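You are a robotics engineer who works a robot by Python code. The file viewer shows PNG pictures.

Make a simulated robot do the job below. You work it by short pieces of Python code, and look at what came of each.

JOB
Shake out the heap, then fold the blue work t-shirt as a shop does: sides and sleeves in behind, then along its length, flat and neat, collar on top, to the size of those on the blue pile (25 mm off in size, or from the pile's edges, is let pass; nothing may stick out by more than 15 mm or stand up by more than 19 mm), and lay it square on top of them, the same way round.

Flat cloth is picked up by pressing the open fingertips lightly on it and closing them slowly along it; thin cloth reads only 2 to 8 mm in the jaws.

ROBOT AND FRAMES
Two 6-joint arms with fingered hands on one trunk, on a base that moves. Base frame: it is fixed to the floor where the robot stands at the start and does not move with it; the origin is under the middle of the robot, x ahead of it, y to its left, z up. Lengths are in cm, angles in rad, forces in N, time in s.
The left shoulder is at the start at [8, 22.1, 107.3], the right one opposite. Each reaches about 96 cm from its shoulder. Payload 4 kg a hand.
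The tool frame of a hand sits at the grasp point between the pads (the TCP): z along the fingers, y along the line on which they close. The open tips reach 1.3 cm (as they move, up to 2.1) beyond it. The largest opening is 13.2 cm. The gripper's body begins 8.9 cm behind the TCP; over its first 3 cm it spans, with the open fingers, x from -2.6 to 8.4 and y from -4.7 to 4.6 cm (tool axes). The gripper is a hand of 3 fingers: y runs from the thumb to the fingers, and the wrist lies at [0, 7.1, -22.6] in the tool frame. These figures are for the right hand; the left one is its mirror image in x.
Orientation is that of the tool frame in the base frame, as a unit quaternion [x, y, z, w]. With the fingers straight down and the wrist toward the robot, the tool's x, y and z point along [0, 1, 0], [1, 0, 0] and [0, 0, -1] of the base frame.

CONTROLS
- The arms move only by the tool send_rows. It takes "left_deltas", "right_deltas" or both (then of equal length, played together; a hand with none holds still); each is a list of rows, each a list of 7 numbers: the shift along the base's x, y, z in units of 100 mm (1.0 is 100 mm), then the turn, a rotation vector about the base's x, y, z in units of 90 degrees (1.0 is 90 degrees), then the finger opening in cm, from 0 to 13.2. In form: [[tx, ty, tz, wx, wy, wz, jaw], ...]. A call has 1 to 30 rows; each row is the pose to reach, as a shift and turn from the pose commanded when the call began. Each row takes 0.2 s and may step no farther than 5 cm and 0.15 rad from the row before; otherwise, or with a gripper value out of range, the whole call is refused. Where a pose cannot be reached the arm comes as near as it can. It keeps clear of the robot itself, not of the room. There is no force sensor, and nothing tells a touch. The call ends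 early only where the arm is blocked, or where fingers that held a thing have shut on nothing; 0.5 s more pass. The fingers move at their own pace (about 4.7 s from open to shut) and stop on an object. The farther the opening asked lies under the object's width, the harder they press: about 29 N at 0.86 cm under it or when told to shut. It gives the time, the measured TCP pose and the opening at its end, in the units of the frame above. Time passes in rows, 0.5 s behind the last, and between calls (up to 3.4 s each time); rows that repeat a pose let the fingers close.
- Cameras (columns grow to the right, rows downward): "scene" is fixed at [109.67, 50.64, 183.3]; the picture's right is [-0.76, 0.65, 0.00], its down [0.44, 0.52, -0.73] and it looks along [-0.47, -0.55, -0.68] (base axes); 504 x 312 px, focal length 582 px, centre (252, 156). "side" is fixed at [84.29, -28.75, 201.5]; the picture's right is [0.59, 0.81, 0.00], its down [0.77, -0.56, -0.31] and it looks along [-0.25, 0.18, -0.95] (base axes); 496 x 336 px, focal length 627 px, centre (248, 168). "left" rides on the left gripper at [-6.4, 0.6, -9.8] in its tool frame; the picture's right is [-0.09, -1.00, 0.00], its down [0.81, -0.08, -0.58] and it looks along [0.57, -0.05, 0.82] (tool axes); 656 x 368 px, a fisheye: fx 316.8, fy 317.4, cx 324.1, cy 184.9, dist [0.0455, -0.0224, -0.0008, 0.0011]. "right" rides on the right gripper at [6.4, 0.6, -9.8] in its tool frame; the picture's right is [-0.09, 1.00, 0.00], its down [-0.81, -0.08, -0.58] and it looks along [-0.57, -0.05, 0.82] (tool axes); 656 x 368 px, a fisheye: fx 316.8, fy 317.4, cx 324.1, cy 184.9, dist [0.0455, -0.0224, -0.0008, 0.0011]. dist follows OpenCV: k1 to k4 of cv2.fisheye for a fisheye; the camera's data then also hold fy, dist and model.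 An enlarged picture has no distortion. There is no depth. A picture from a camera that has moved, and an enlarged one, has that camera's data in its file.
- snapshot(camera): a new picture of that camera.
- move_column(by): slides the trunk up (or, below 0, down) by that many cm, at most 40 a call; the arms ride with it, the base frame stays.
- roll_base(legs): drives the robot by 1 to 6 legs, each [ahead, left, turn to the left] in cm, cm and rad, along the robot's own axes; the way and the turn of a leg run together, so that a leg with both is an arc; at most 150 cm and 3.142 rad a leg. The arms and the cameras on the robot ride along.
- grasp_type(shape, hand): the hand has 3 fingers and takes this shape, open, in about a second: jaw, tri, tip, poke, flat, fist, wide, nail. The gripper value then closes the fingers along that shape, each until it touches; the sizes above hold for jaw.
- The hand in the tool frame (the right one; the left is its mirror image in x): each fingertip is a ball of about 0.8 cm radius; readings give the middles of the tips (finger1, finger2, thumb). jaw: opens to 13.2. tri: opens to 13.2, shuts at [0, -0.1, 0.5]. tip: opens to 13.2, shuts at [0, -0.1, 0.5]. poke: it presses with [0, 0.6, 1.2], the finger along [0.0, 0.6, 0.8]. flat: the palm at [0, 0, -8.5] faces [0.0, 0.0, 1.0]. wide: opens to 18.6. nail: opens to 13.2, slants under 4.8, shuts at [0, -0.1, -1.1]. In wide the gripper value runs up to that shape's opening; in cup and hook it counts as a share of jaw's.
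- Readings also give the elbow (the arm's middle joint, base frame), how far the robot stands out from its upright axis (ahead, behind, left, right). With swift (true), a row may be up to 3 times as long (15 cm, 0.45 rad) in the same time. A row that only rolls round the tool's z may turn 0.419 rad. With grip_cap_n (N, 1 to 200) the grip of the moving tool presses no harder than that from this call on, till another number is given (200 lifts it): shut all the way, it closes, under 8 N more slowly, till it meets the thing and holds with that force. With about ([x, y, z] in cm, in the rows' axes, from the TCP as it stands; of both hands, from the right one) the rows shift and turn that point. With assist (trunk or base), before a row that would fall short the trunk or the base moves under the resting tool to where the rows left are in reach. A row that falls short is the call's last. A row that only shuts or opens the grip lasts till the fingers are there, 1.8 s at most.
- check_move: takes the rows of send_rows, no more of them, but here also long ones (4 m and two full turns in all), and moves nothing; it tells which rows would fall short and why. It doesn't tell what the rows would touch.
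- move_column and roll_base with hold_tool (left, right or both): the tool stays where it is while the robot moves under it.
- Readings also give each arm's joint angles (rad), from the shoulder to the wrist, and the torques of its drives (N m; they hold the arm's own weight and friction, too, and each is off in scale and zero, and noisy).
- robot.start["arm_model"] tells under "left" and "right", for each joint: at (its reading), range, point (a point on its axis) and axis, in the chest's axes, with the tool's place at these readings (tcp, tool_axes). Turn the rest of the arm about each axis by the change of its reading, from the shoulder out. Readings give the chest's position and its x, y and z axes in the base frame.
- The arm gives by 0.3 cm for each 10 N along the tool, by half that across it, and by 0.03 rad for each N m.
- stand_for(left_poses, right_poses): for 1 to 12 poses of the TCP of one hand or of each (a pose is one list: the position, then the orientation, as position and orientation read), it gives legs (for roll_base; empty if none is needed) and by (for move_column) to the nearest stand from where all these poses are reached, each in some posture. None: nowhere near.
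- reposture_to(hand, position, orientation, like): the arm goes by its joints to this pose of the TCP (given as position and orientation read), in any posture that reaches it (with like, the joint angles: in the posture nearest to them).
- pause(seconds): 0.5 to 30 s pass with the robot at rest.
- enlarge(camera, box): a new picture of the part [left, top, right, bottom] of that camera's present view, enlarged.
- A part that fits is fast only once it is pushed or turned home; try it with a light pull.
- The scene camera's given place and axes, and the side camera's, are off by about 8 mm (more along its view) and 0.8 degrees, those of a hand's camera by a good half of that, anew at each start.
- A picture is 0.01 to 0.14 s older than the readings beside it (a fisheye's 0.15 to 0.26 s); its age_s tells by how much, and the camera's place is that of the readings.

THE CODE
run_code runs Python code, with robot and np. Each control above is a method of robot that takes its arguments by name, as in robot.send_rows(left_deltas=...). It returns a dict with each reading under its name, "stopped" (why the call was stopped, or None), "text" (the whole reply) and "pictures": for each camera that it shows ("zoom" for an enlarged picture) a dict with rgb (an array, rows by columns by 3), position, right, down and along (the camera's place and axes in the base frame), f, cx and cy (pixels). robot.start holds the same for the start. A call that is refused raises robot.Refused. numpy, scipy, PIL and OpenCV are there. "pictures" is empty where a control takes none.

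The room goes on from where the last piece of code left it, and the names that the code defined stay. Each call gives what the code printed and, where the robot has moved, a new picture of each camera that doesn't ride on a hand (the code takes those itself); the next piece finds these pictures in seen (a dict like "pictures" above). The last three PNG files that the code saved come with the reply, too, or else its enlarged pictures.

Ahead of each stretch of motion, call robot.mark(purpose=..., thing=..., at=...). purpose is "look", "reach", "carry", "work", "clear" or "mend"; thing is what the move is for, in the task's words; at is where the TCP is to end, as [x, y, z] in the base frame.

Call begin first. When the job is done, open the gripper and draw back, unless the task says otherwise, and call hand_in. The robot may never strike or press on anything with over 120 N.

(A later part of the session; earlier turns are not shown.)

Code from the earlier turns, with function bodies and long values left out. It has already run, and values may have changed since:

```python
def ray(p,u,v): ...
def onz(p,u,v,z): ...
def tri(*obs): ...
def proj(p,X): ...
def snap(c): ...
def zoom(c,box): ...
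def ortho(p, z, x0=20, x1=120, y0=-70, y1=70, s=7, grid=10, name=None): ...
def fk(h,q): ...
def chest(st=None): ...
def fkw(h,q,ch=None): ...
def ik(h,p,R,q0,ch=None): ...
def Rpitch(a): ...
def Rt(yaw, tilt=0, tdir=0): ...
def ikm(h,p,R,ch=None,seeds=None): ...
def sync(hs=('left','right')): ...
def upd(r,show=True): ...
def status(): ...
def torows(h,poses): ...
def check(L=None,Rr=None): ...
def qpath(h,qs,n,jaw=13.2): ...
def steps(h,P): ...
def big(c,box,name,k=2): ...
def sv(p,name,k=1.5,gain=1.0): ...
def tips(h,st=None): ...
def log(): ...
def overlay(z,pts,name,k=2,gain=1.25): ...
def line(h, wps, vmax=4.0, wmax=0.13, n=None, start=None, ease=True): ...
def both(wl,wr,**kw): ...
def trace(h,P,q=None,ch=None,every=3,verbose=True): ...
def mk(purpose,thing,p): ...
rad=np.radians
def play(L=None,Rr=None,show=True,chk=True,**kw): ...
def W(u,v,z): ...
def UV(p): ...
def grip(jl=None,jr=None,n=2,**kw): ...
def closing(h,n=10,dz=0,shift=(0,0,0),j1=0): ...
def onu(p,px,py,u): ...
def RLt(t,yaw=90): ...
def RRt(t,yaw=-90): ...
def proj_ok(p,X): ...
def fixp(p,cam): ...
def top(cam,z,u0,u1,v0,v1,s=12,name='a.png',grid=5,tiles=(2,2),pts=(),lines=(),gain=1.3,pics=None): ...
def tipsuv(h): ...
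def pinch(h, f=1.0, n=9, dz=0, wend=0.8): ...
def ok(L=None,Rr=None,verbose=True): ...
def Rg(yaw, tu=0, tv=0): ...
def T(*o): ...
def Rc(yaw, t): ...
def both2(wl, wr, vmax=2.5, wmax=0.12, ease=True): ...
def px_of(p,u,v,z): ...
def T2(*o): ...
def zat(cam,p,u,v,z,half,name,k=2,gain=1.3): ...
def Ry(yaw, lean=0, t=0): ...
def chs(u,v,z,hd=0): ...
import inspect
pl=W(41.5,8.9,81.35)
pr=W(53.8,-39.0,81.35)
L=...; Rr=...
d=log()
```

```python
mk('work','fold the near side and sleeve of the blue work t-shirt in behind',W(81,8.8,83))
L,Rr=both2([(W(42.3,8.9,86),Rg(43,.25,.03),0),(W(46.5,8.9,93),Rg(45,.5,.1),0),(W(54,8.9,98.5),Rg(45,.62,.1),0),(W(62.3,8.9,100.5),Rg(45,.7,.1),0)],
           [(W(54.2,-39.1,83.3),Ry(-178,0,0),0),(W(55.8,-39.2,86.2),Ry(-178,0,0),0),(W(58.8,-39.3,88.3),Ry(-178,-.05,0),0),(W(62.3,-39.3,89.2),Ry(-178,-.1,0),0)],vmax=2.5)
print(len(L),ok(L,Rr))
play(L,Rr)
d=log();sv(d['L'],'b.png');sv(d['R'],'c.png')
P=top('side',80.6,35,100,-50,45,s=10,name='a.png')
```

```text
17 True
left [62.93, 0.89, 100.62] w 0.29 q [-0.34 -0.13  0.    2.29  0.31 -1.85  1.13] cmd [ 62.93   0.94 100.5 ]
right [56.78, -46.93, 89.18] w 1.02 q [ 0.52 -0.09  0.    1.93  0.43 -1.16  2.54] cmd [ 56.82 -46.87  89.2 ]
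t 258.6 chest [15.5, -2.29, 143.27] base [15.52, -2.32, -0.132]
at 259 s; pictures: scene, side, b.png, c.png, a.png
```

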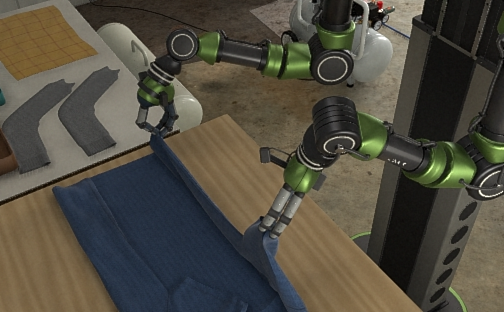

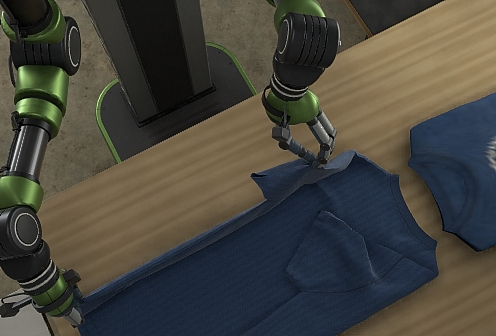

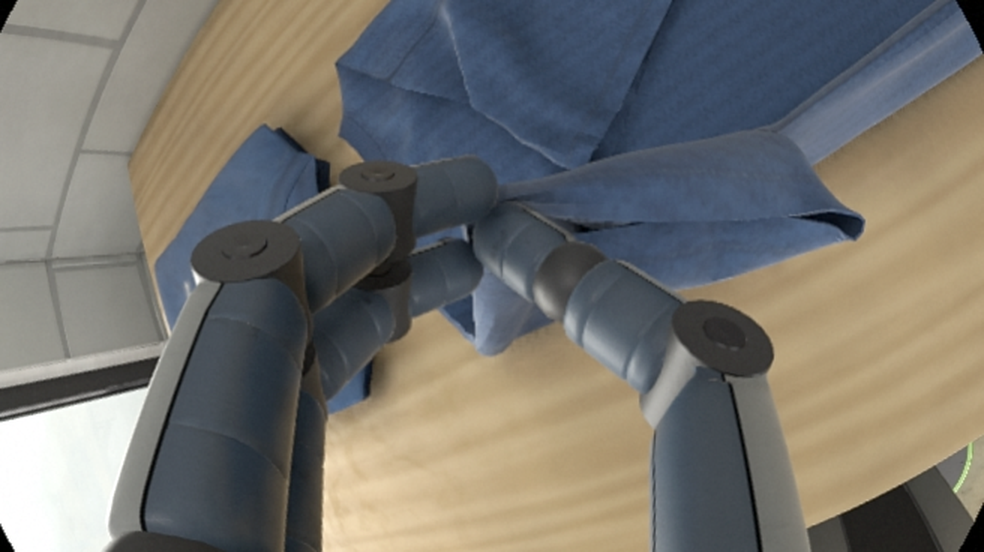

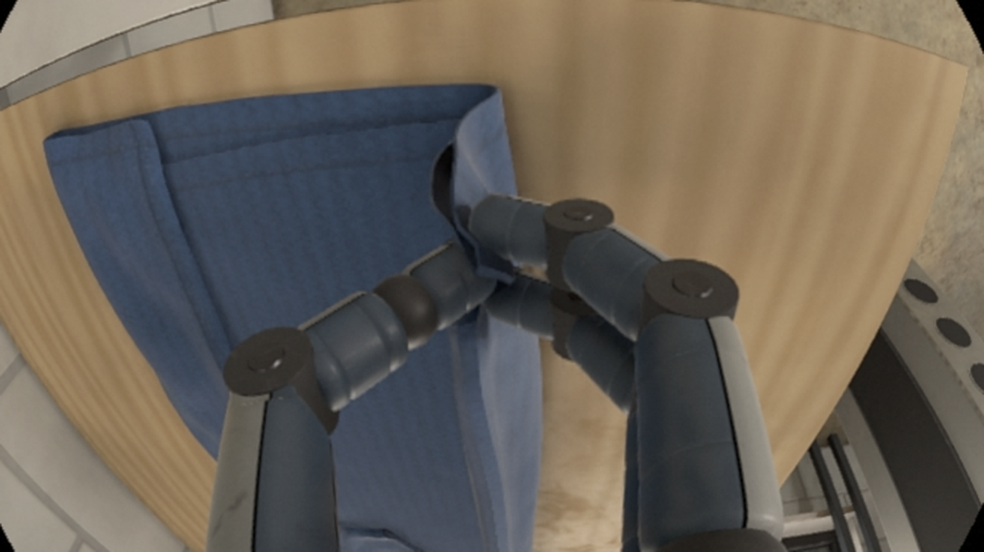

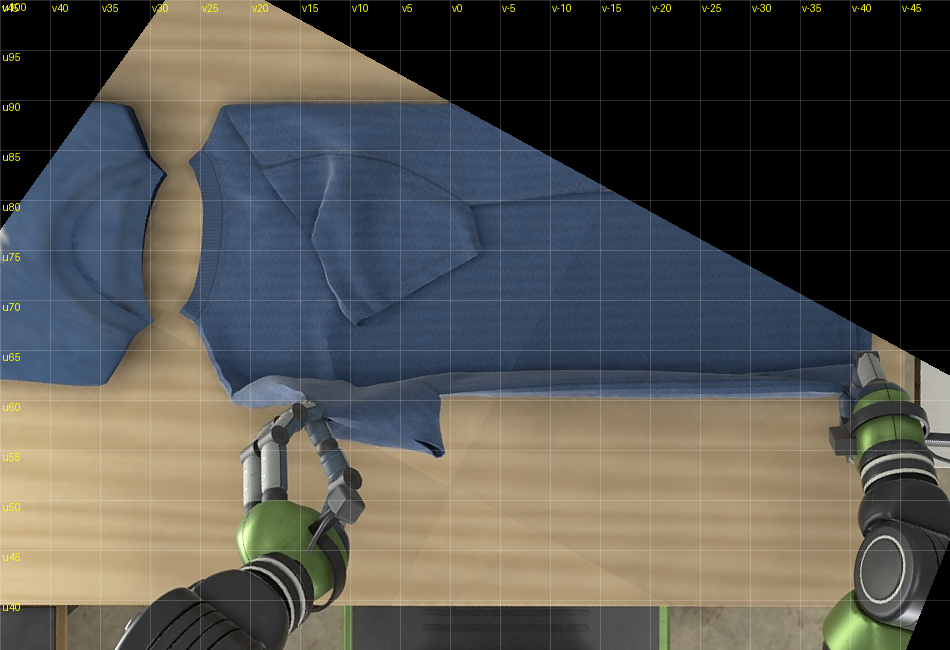

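```python
L,Rr=both2([(W(70,8.9,99),Rg(45,.68,.05),0),(W(76.5,8.8,94),Rg(45,.6,0),0),(W(79.5,8.7,88.5),Rg(45,.5,0),0),(W(80.3,8.7,85.5),Rg(45,.45,0),0)],
           [(W(65,-39.3,88.7),Ry(-178,-.15,0),0),(W(67.3,-39.3,86.8),Ry(-178,-.2,0),0),(W(68.4,-39.3,84.8),Ry(-178,-.25,0),0),(W(68.6,-39.3,83.7),Ry(-178,-.25,0),0)],vmax=2.5)
print(len(L),ok(L,Rr))
play(L,Rr)
d=log();sv(d['L'],'b.png');sv(d['R'],'c.png')
P=top('side',80.6,35,100,-50,45,s=10,name='a.png')
```

```text
14 True
left [80.75, -1.58, 85.6] w 0.29 q [-0.15  0.38  0.    1.26  0.48 -1.63  0.86] cmd [80.76 -1.54 85.5 ]
right [63.05, -47.73, 83.73] w 1.01 q [ 0.48 -0.03  0.    1.67  0.57 -0.84  2.4 ] cmd [ 63.07 -47.67  83.7 ]
t 262.2 chest [15.65, -2.33, 143.27] base [15.52, -2.32, -0.132]
at 262 s; pictures: scene, side, b.png, c.png, a.png
```

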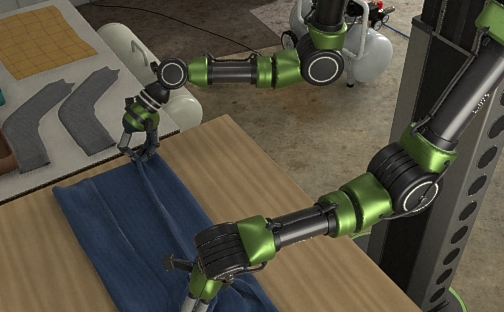

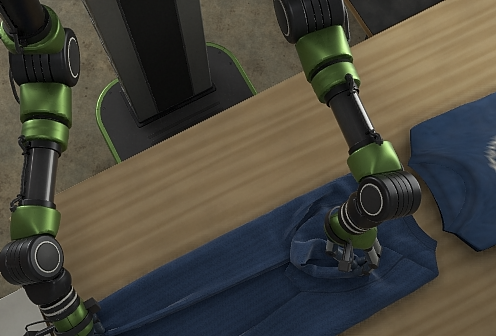

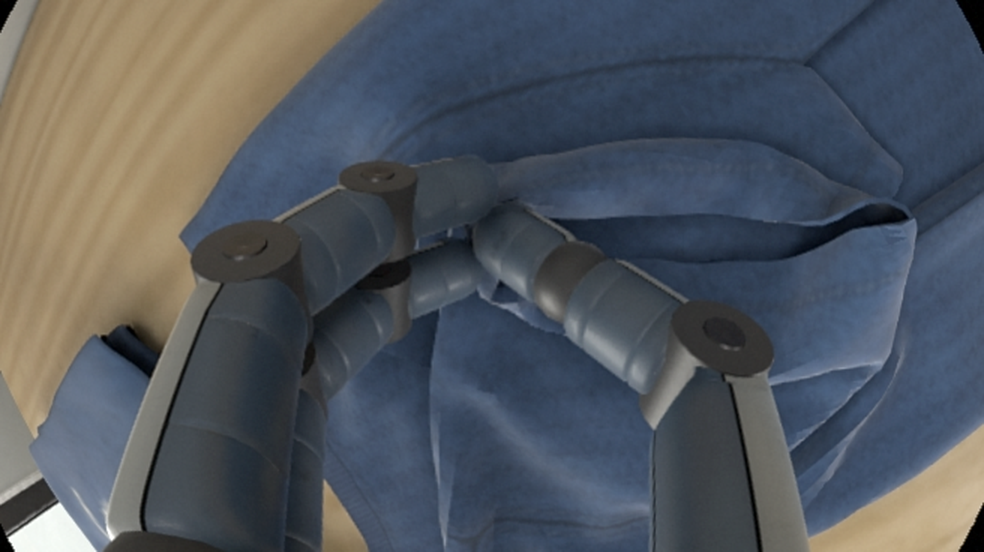

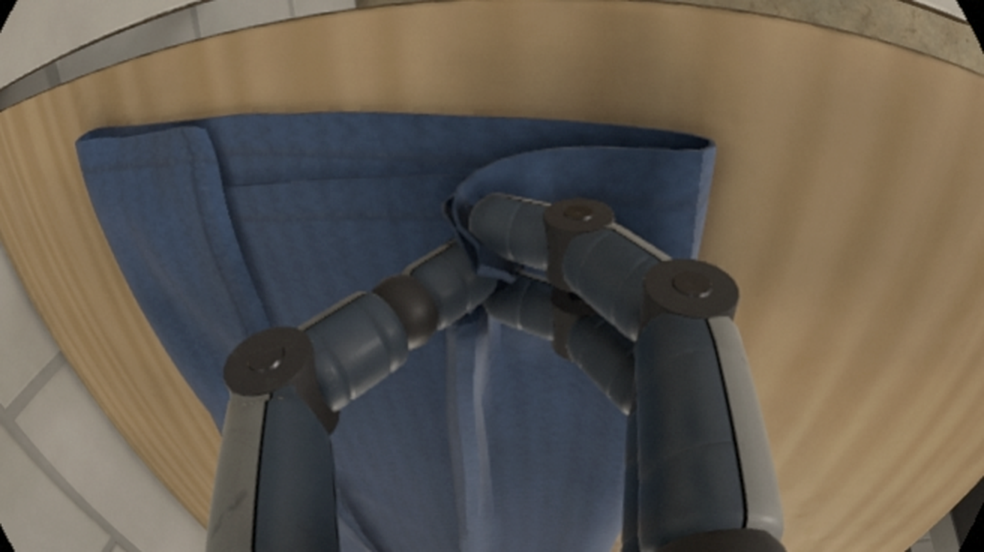

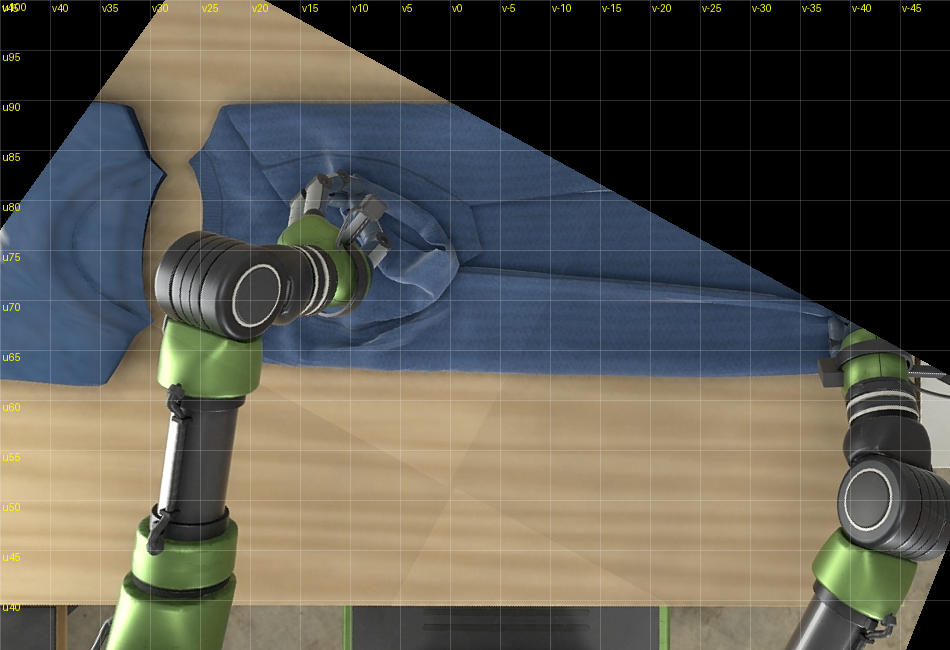

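```python
zat('side',d['D'],72,10,82,75,'a.png',2,1.5)
zat('scene',d['S'],70,5,82,70,'b.png',2,1.5)
z=zoom('left',[250,100,656,368]);overlay(z,[],'c.png',1.6,1.2)
```

```text
at 262 s; pictures: a.png, b.png, c.png
```

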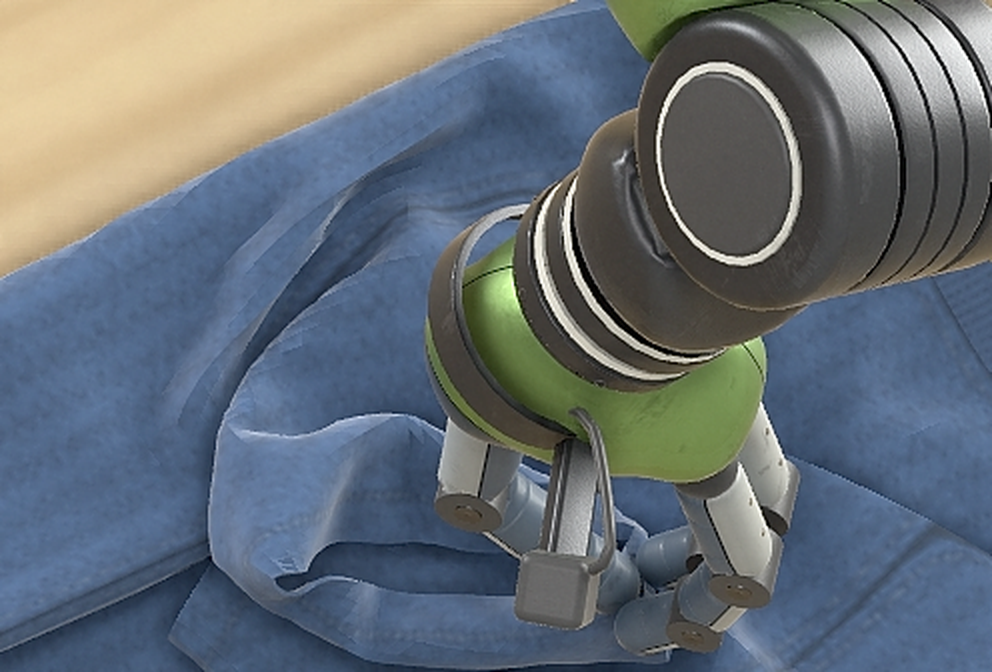

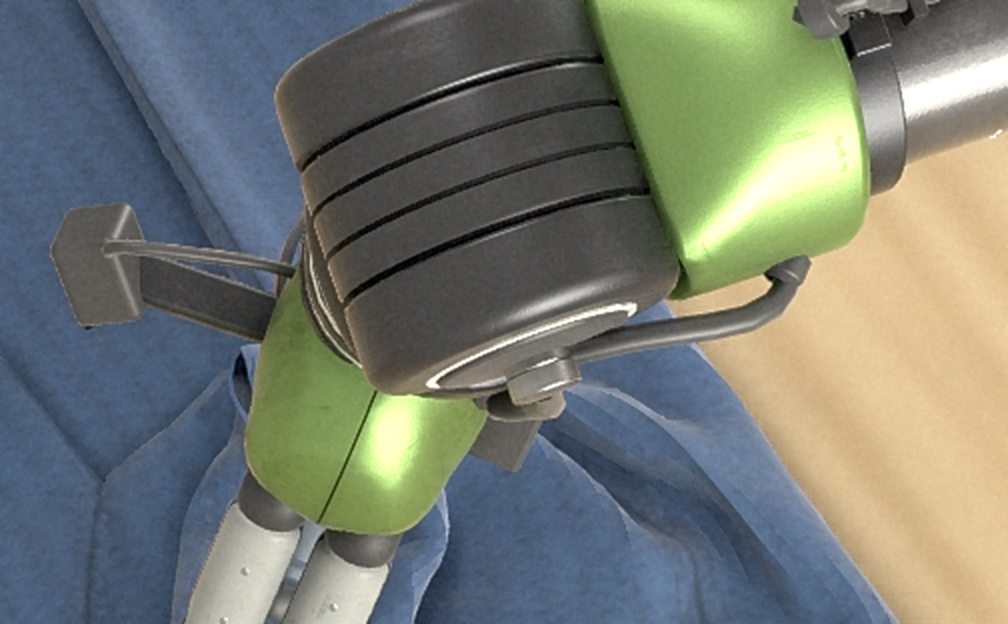

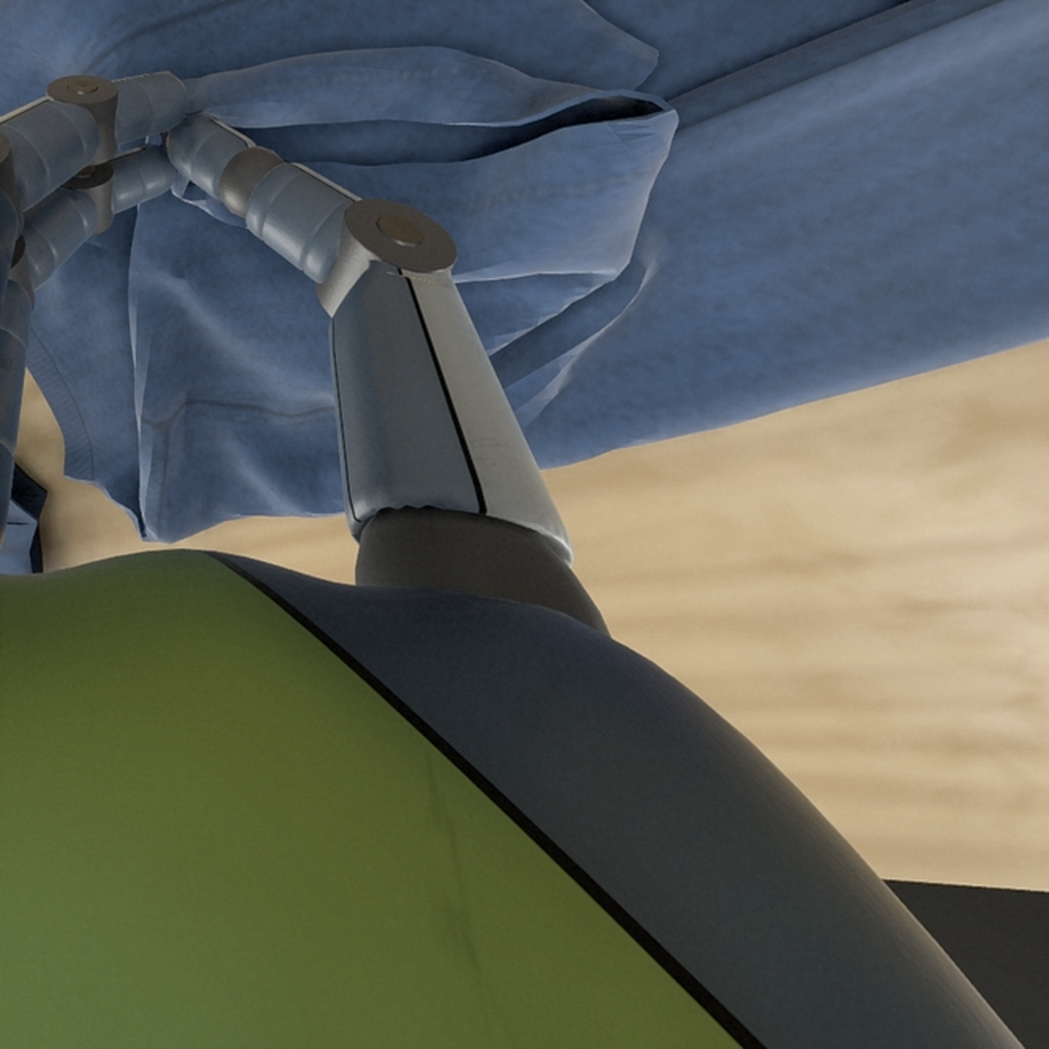

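```python
top('left',80.8,55,95,-15,35,s=18,name='a.png',pics=[d['L']],gain=1.2)
top('scene',80.8,50,95,-48,25,s=13,name='b.png')
top('right',80.6,50,95,-48,-15,s=16,name='c.png',pics=[d['R']],gain=1.2)
```

```text
at 262 s; pictures: a.png, b.png, c.png
```

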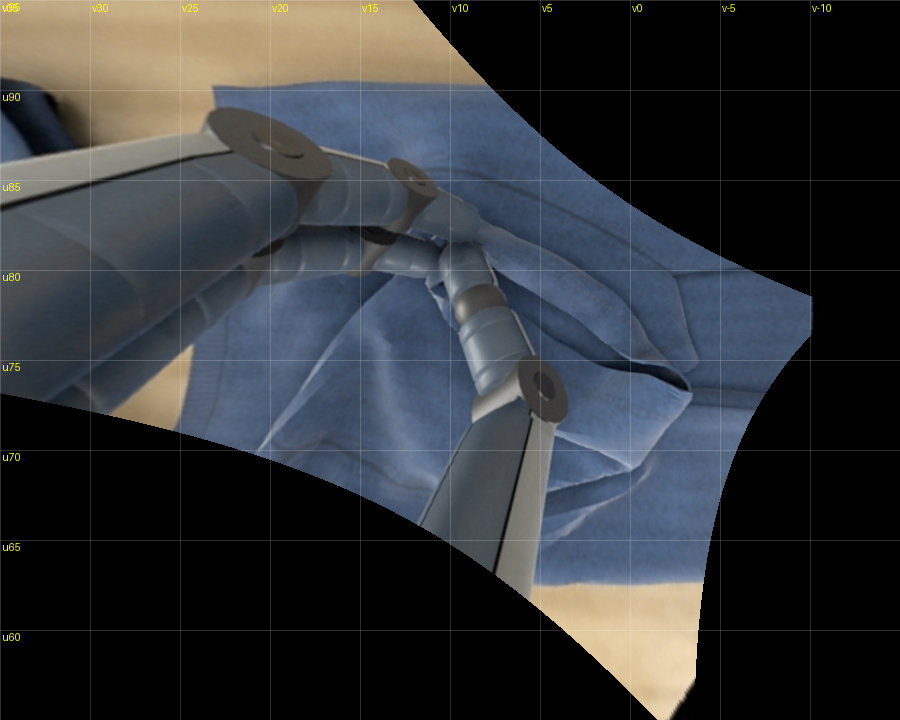

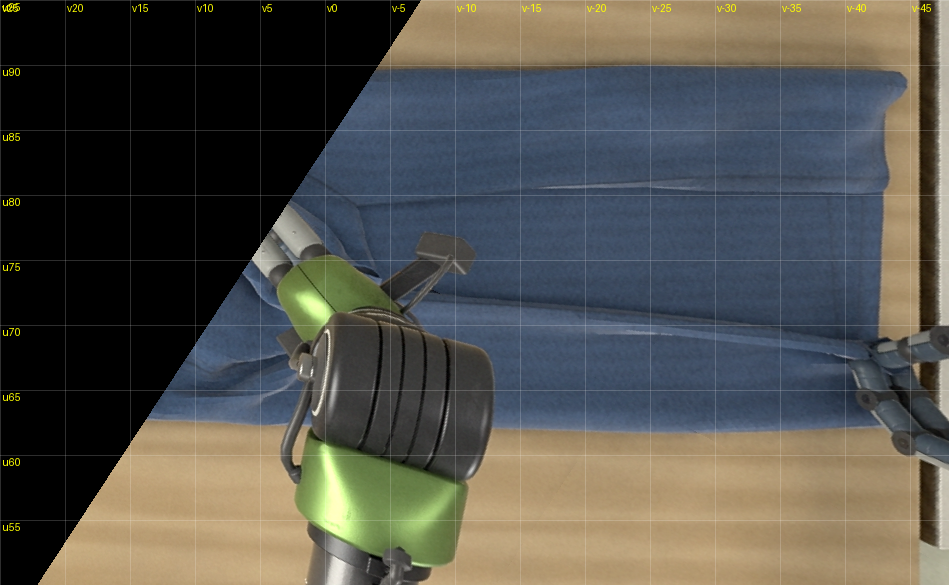

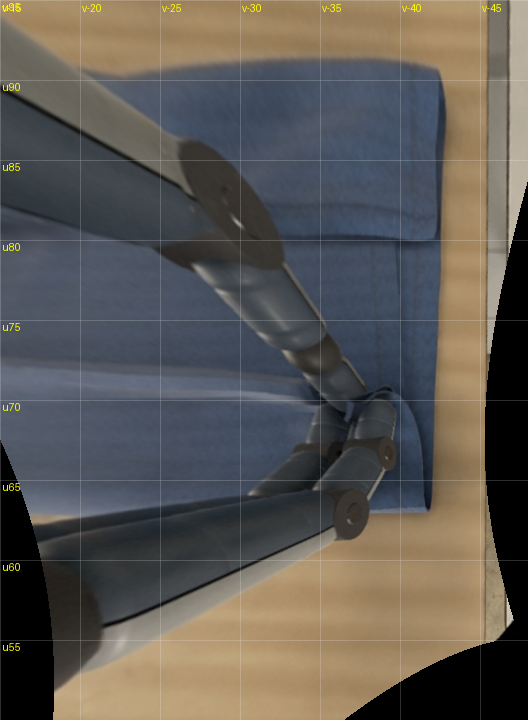

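```python
L,Rr=both2([(W(82,8.5,84.3),Rg(45,.45,0),0),(W(83.2,8.3,83.6),Rg(45,.45,0),0)],
           [(W(69.0,-39.4,83.1),Ry(-178,-.3,0),0),(W(69.3,-39.5,82.7),Ry(-178,-.3,0),0)],vmax=1.0)
play(L,Rr)
d=log();sv(d['L'],'b.png');zat('side',d['D'],72,10,82,75,'c.png',2,1.5)
P=top('side',80.6,50,95,-45,35,s=12,name='a.png')
```

```text
left [83.55, -2.34, 83.71] w 0.29 q [-0.15  0.48  0.    1.04  0.48 -1.53  0.81] cmd [83.58 -2.3  83.6 ]
right [63.72, -48.01, 82.73] w 1.01 q [ 0.49 -0.04  0.    1.62  0.66 -0.77  2.32] cmd [ 63.74 -47.96  82.7 ]
t 264.2 chest [15.66, -2.33, 143.27] base [15.52, -2.32, -0.132]
at 264 s; pictures: scene, side, b.png, c.png, a.png
```

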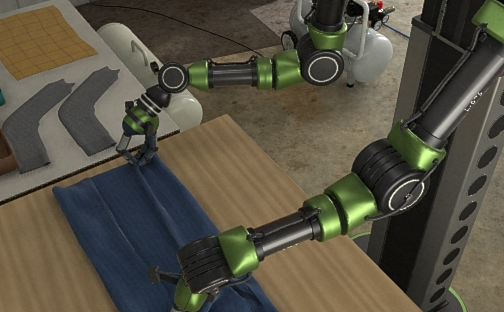

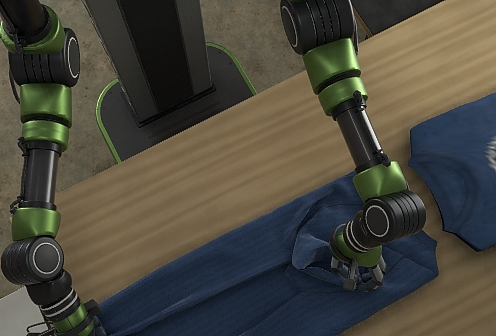

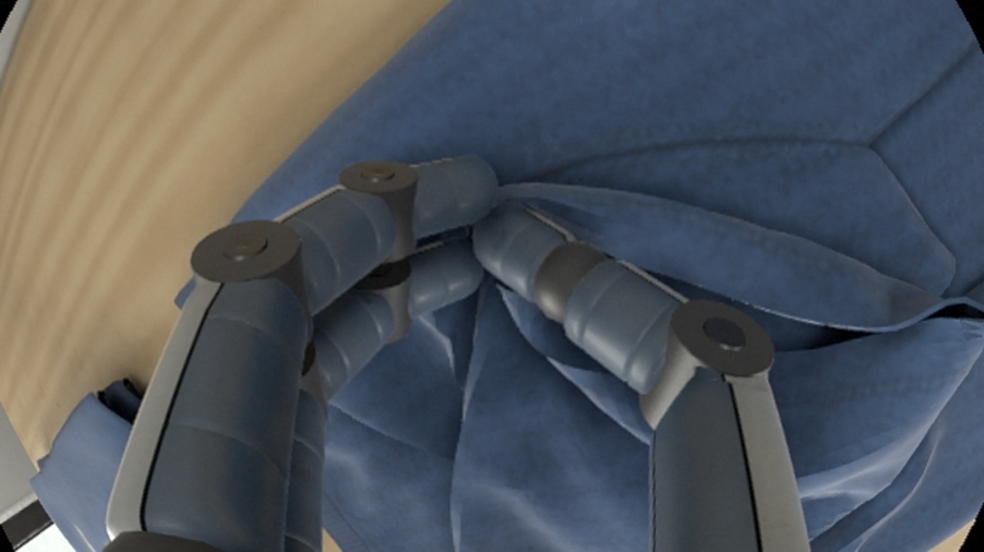

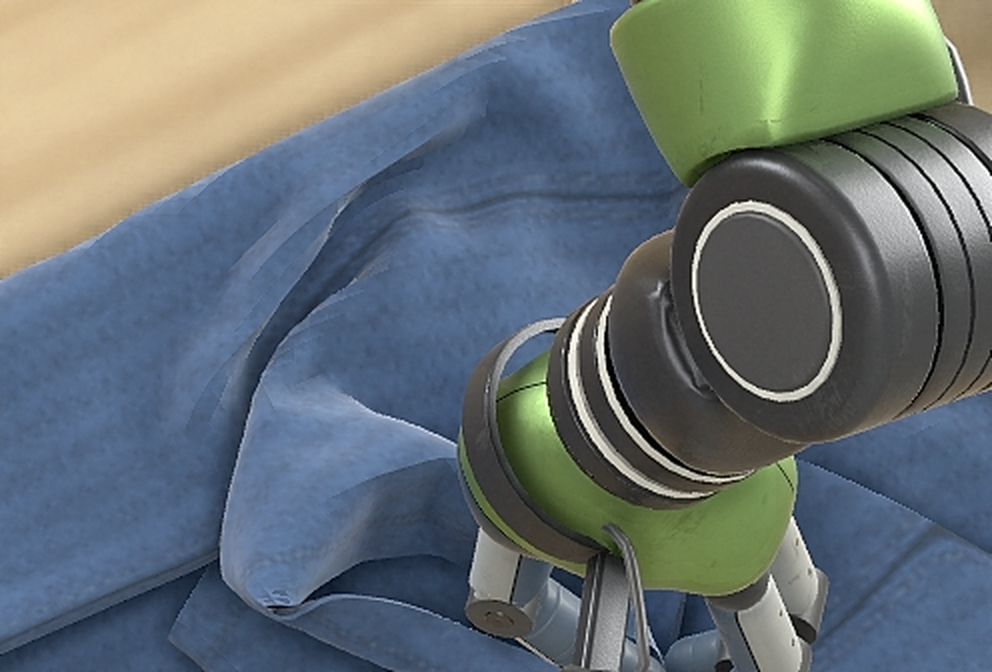

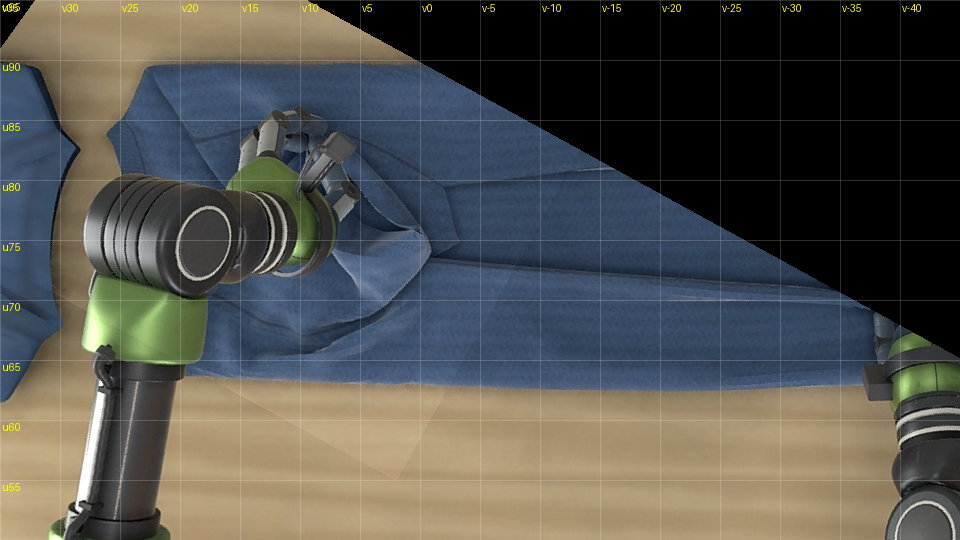

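```python
mk('clear','near side of the blue work t-shirt',W(80,3,90))
e=np.array([np.cos(rad(40)),np.sin(rad(40))])
def lp(s,z): return W(83.2+e[0]*s,8.3+e[1]*s,z)
L=line('left',[(lp(1.2,83.2),Rg(45,.4,0),2.8)],n=6,ease=False)
Rr=line('right',[(W(70.3,-39.5,82.75),Ry(-178,-.25,0),3.0)],n=6,ease=False)
L+=[L[-1]];Rr+=[Rr[-1]]
L+=line('left',[(lp(4.0,83.3),Rg(45,.4,0),2.8),(lp(4.6,86),Rg(42,.4,0),2.8),(W(83,6,90),Rg(25,.4,0),2.8)],start=L[-1],vmax=1.6)
Rr+=line('right',[(W(73.6,-39.5,82.75),Ry(-178,-.25,0),3.0),(W(74.6,-39.5,85.5),Ry(-178,-.25,0),3.0),(W(77,-40,90),Ry(-178,-.3,0),3.0)],start=Rr[-1],vmax=1.6)
print(len(L),len(Rr));play(L,Rr)
d=log();sv(d['L'],'b.png');sv(d['R'],'c.png')
P=top('side',81,50,95,-45,35,s=12,name='a.png')
```

```text
19 17
left [83.1, -4.61, 90.05] w 2.83 q [-0.22  0.56  0.    1.12  0.34 -1.84  0.66] cmd [83.09 -4.56 90.  ]
right [71.3, -49.48, 89.95] w 2.9 q [ 0.42  0.16  0.    1.61  0.5  -0.88  2.54] cmd [ 71.31 -49.43  90.  ]
t 268.6 chest [15.7, -2.37, 143.27] base [15.52, -2.32, -0.132]
at 269 s; pictures: scene, side, b.png, c.png, a.png
```

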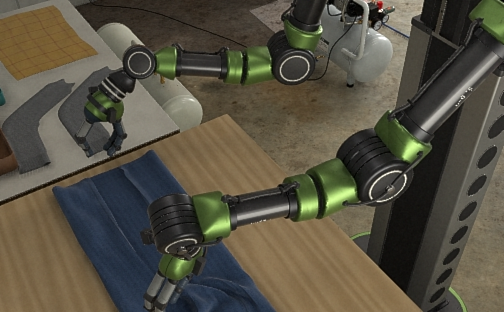

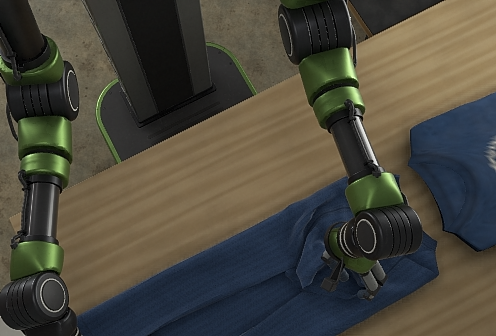

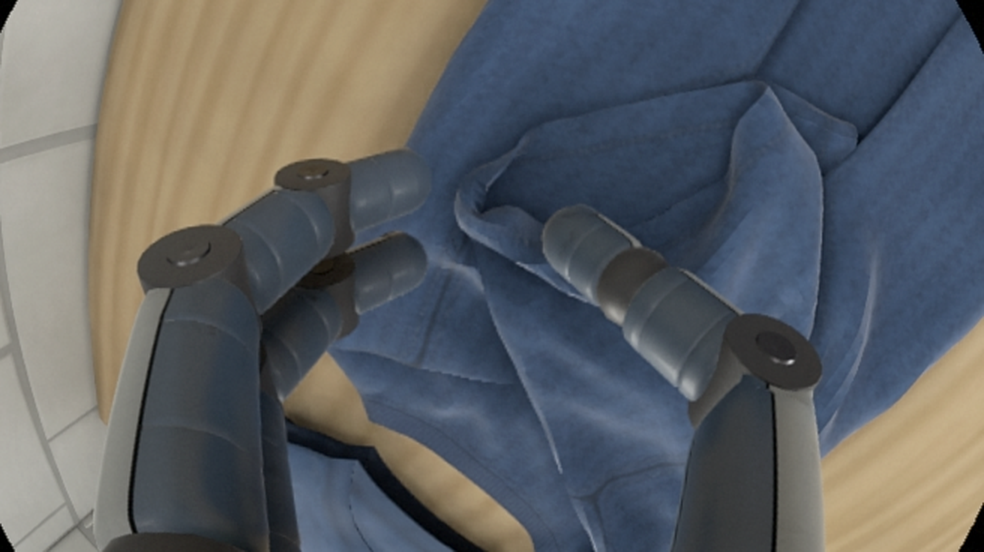

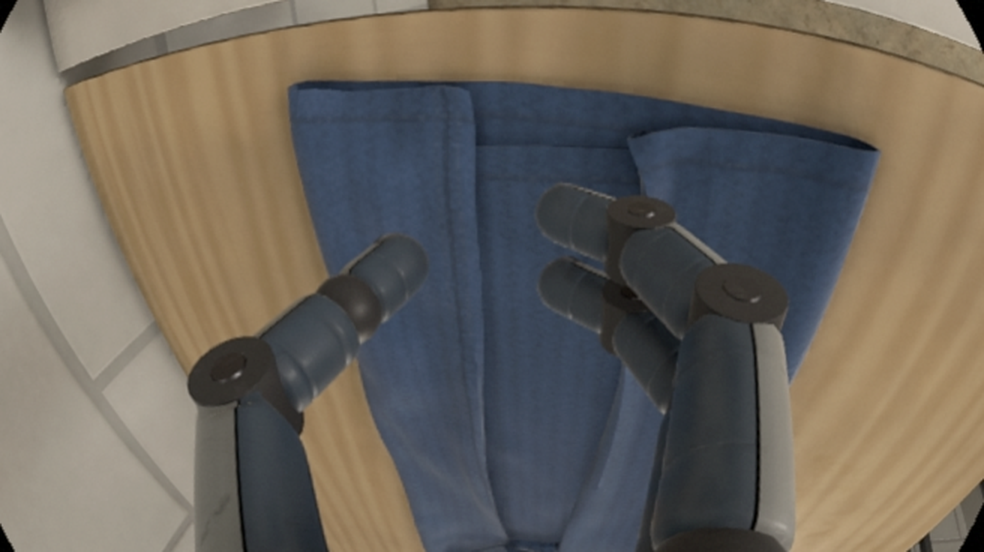

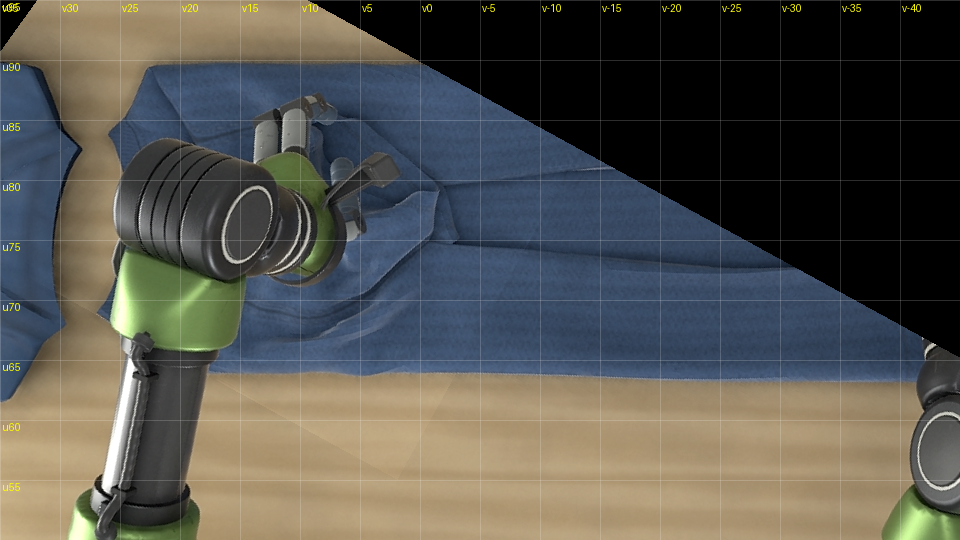

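```python
z=zoom('left',[250,20,600,368]);overlay(z,[],'a.png',1.6,1.3)
top('left',81.5,58,95,-10,30,s=24,name='b.png',pics=[d['L'],z],gain=1.3)
zat('side',d['D'],76,8,82,75,'c.png',2,1.5)
```

```text
at 269 s; pictures: a.png, b.png, c.png
```

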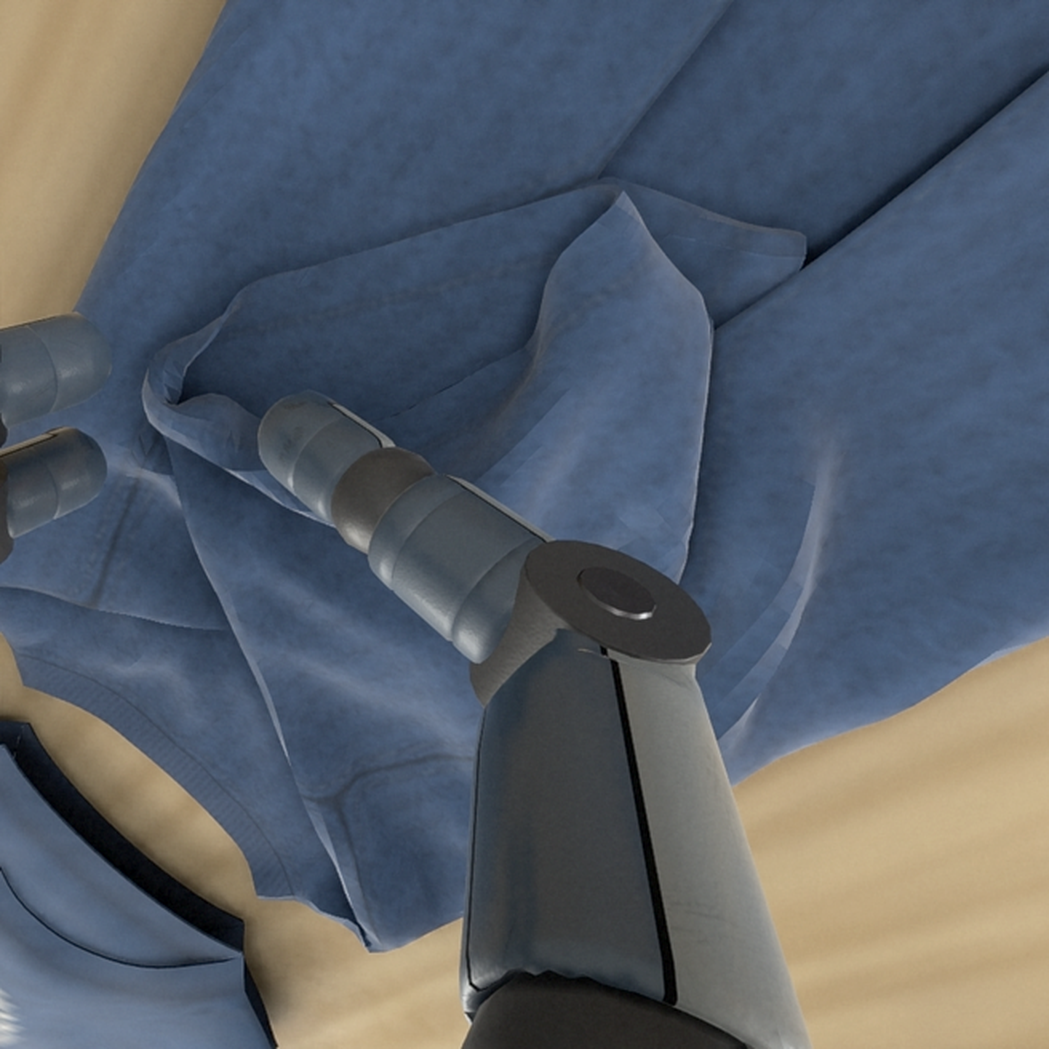

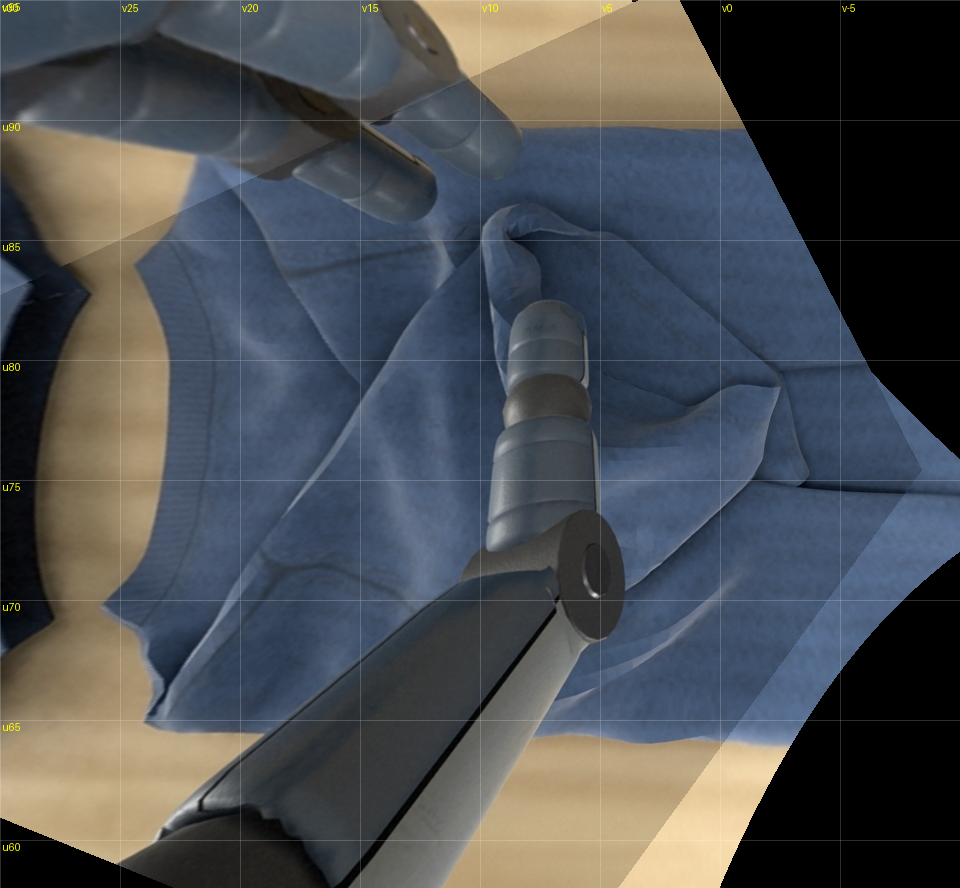

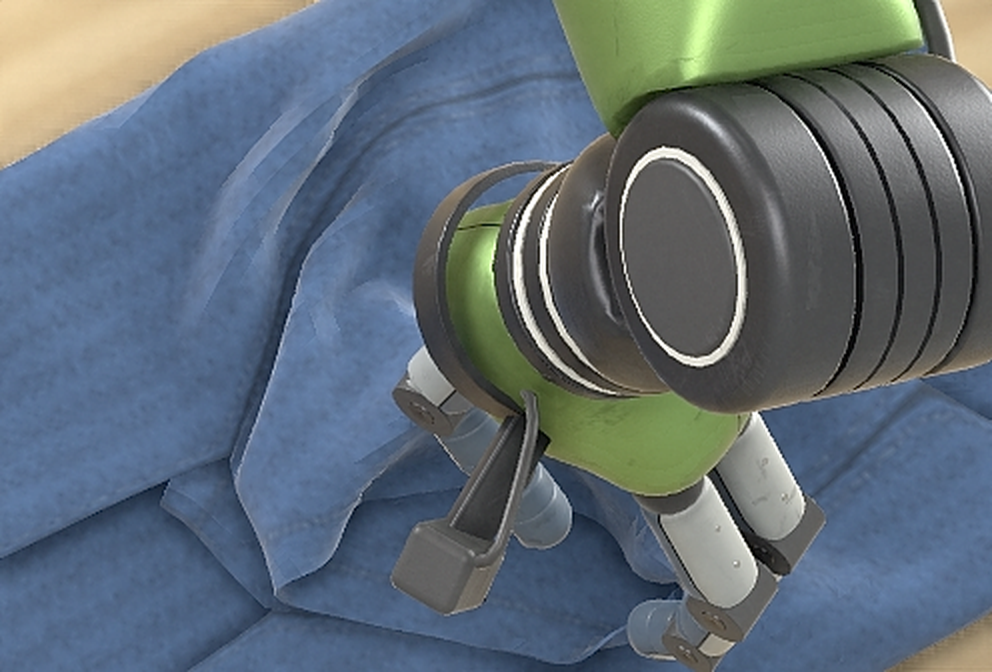

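```python
zA=z;dA=d
mk('mend','sleeve corner of the blue work t-shirt',W(84.8,9.2,82.8))
L=line('left',[(W(84.8,9.0,87),Rg(62,.35,.1),3.0)],vmax=2)
print(ok(L));play(L)
d=log();z=zoom('left',[200,40,480,320]);overlay(z,[],'a.png',1.6,1.3)
top('left',82.3,70,95,-5,22,s=32,name='b.png',pics=[d['L'],z],gain=1.3)
zat('side',d['D'],82,8,82,55,'c.png',2,1.5)
```

```text
True
left [85.23, -1.83, 87.12] w 3.0 q [-0.15  0.54  0.    1.06  0.5  -1.53  1.14] cmd [85.26 -1.81 87.  ]
right [71.3, -49.47, 89.94] w 2.9 q [ 0.42  0.15  0.    1.61  0.5  -0.88  2.54] cmd [ 71.31 -49.43  90.  ]
t 270.5 chest [15.72, -2.36, 143.27] base [15.52, -2.32, -0.132]
at 270 s; pictures: scene, side, a.png, b.png, c.png
```

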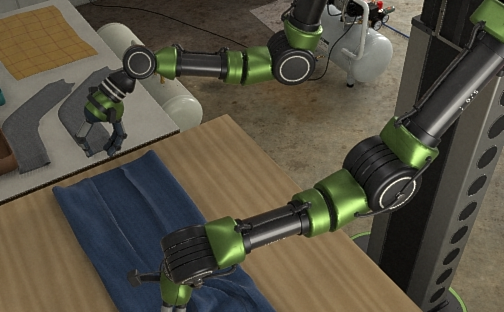

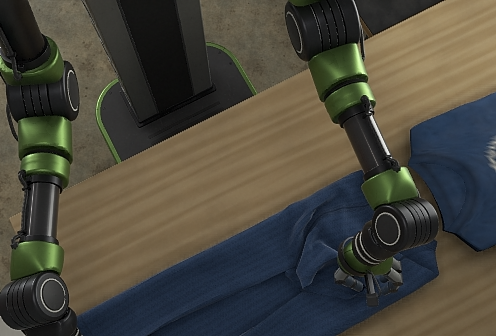

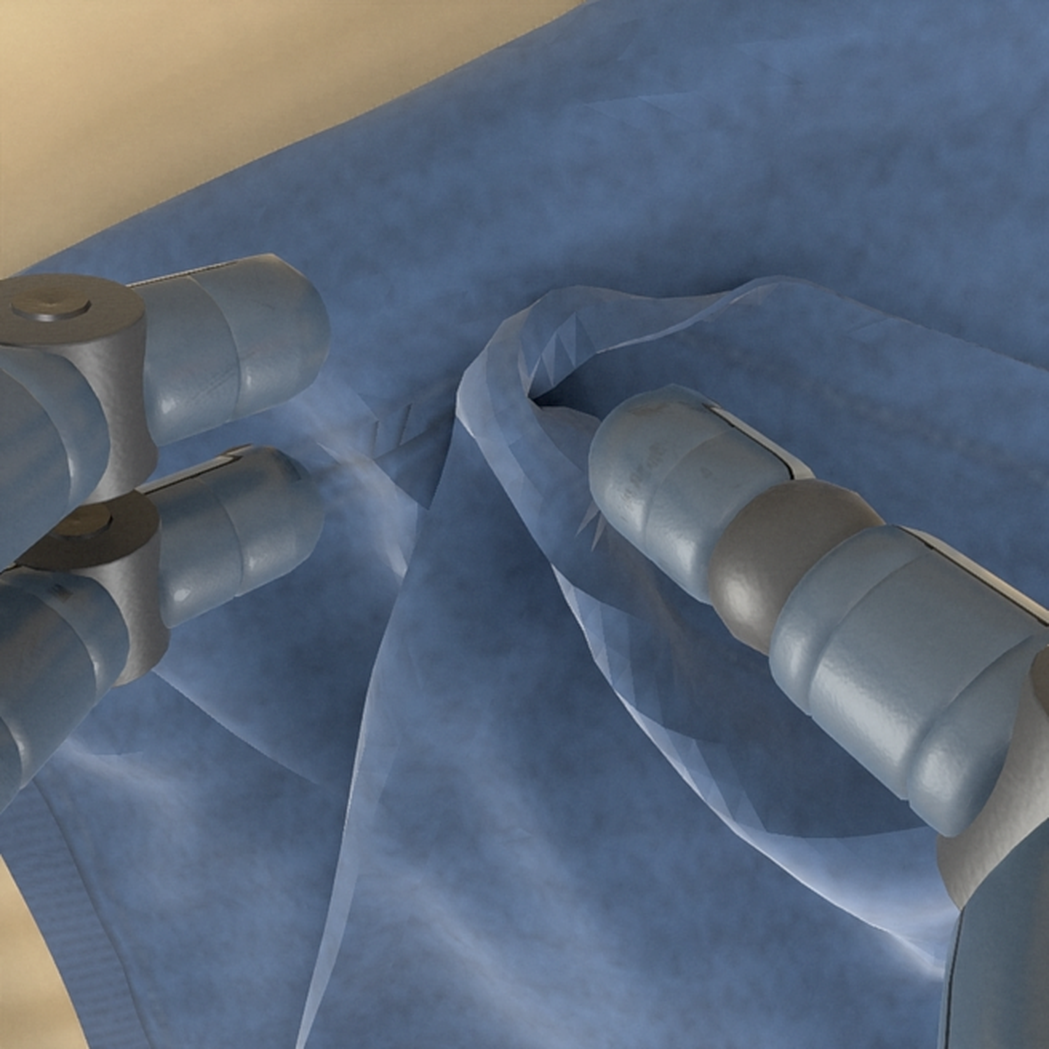

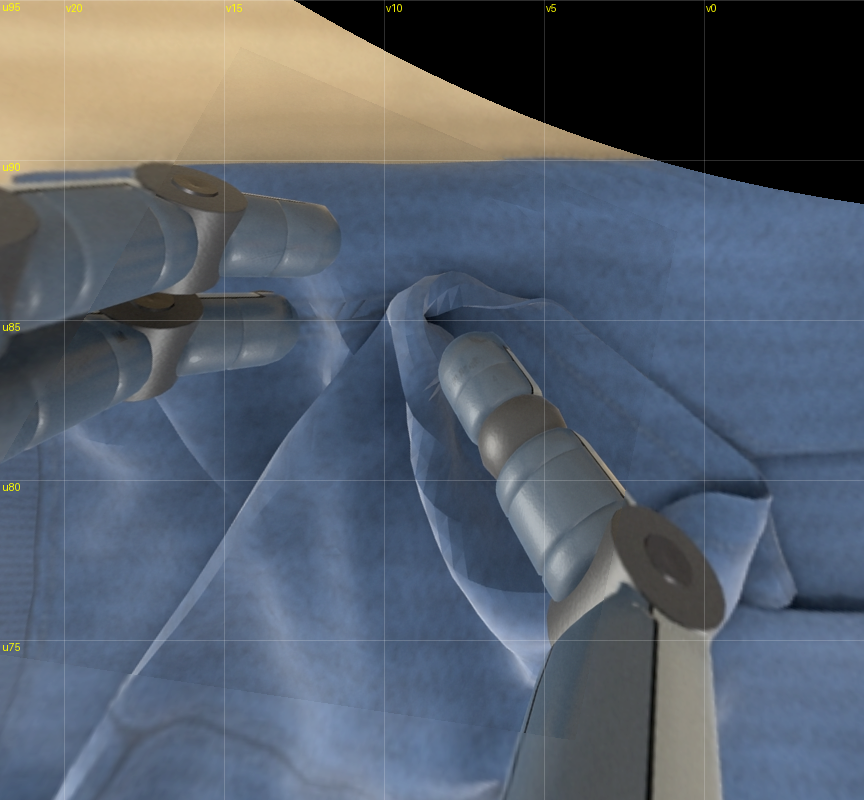

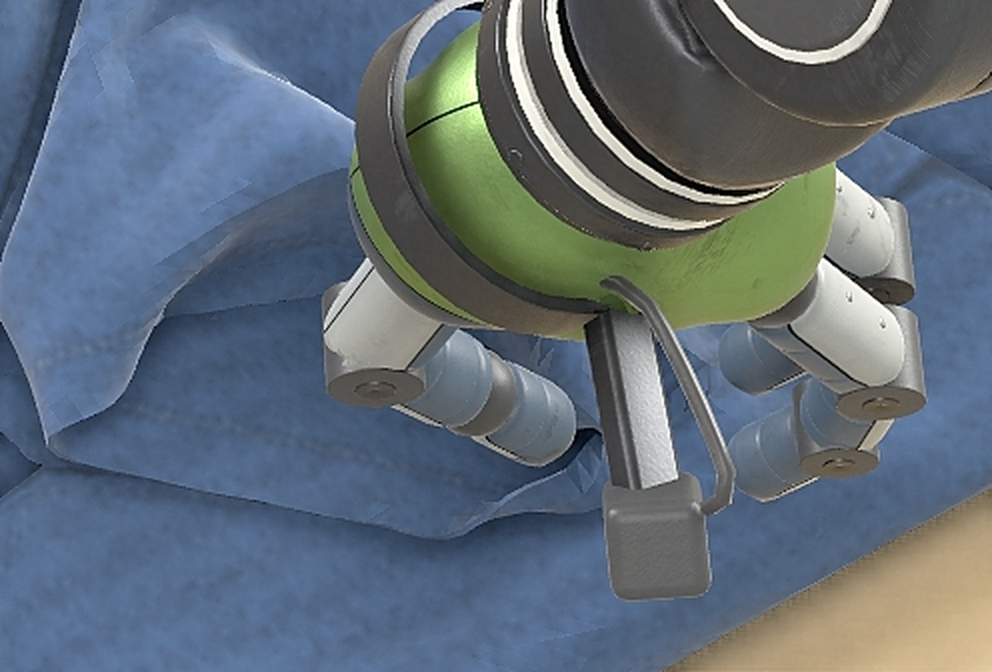

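```python
k=1.6
f=lambda x,y:(x/k-.5,y/k-.5)
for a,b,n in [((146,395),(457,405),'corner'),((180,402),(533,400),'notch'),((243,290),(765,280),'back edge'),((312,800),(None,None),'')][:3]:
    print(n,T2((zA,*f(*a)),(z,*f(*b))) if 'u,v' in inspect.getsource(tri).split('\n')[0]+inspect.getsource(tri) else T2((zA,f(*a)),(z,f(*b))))
```

```text
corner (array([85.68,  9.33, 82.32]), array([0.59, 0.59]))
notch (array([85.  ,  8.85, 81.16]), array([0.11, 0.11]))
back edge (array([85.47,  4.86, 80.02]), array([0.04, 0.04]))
at 270 s; pictures: none, as the robot has not moved
```

```python
L=line('left',[(W(85.1,8.9,82.95),Rg(62,.35,.08),3.0)],vmax=1.5);play(L,show=False)
print(tipsuv('left'))
sv(snap('left'),'a.png')
play(pinch('left',0,7),chk=False)
print(tipsuv('left'))
d=log();z=zoom('left',[200,40,480,320]);overlay(z,[],'b.png',1.4,1.3)
```

```text
[[87.35 10.26 83.25]
 [85.3  11.5  82.67]
 [84.29  6.81 82.05]]
left [85.54, -1.98, 83.0] w 0.99 q [-0.14  0.58  0.    0.87  0.53 -1.4   1.06] cmd [85.54 -1.95 82.95]
right [71.3, -49.47, 89.94] w 2.9 q [ 0.42  0.15  0.    1.61  0.5  -0.88  2.54] cmd [ 71.31 -49.43  90.  ]
t 273.9 chest [15.72, -2.36, 143.27] base [15.52, -2.32, -0.132]
[[86.5   8.97 83.18]
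 [84.53 10.18 82.56]
 [84.75  8.22 82.71]]
at 274 s; pictures: scene, side, a.png, b.png
```

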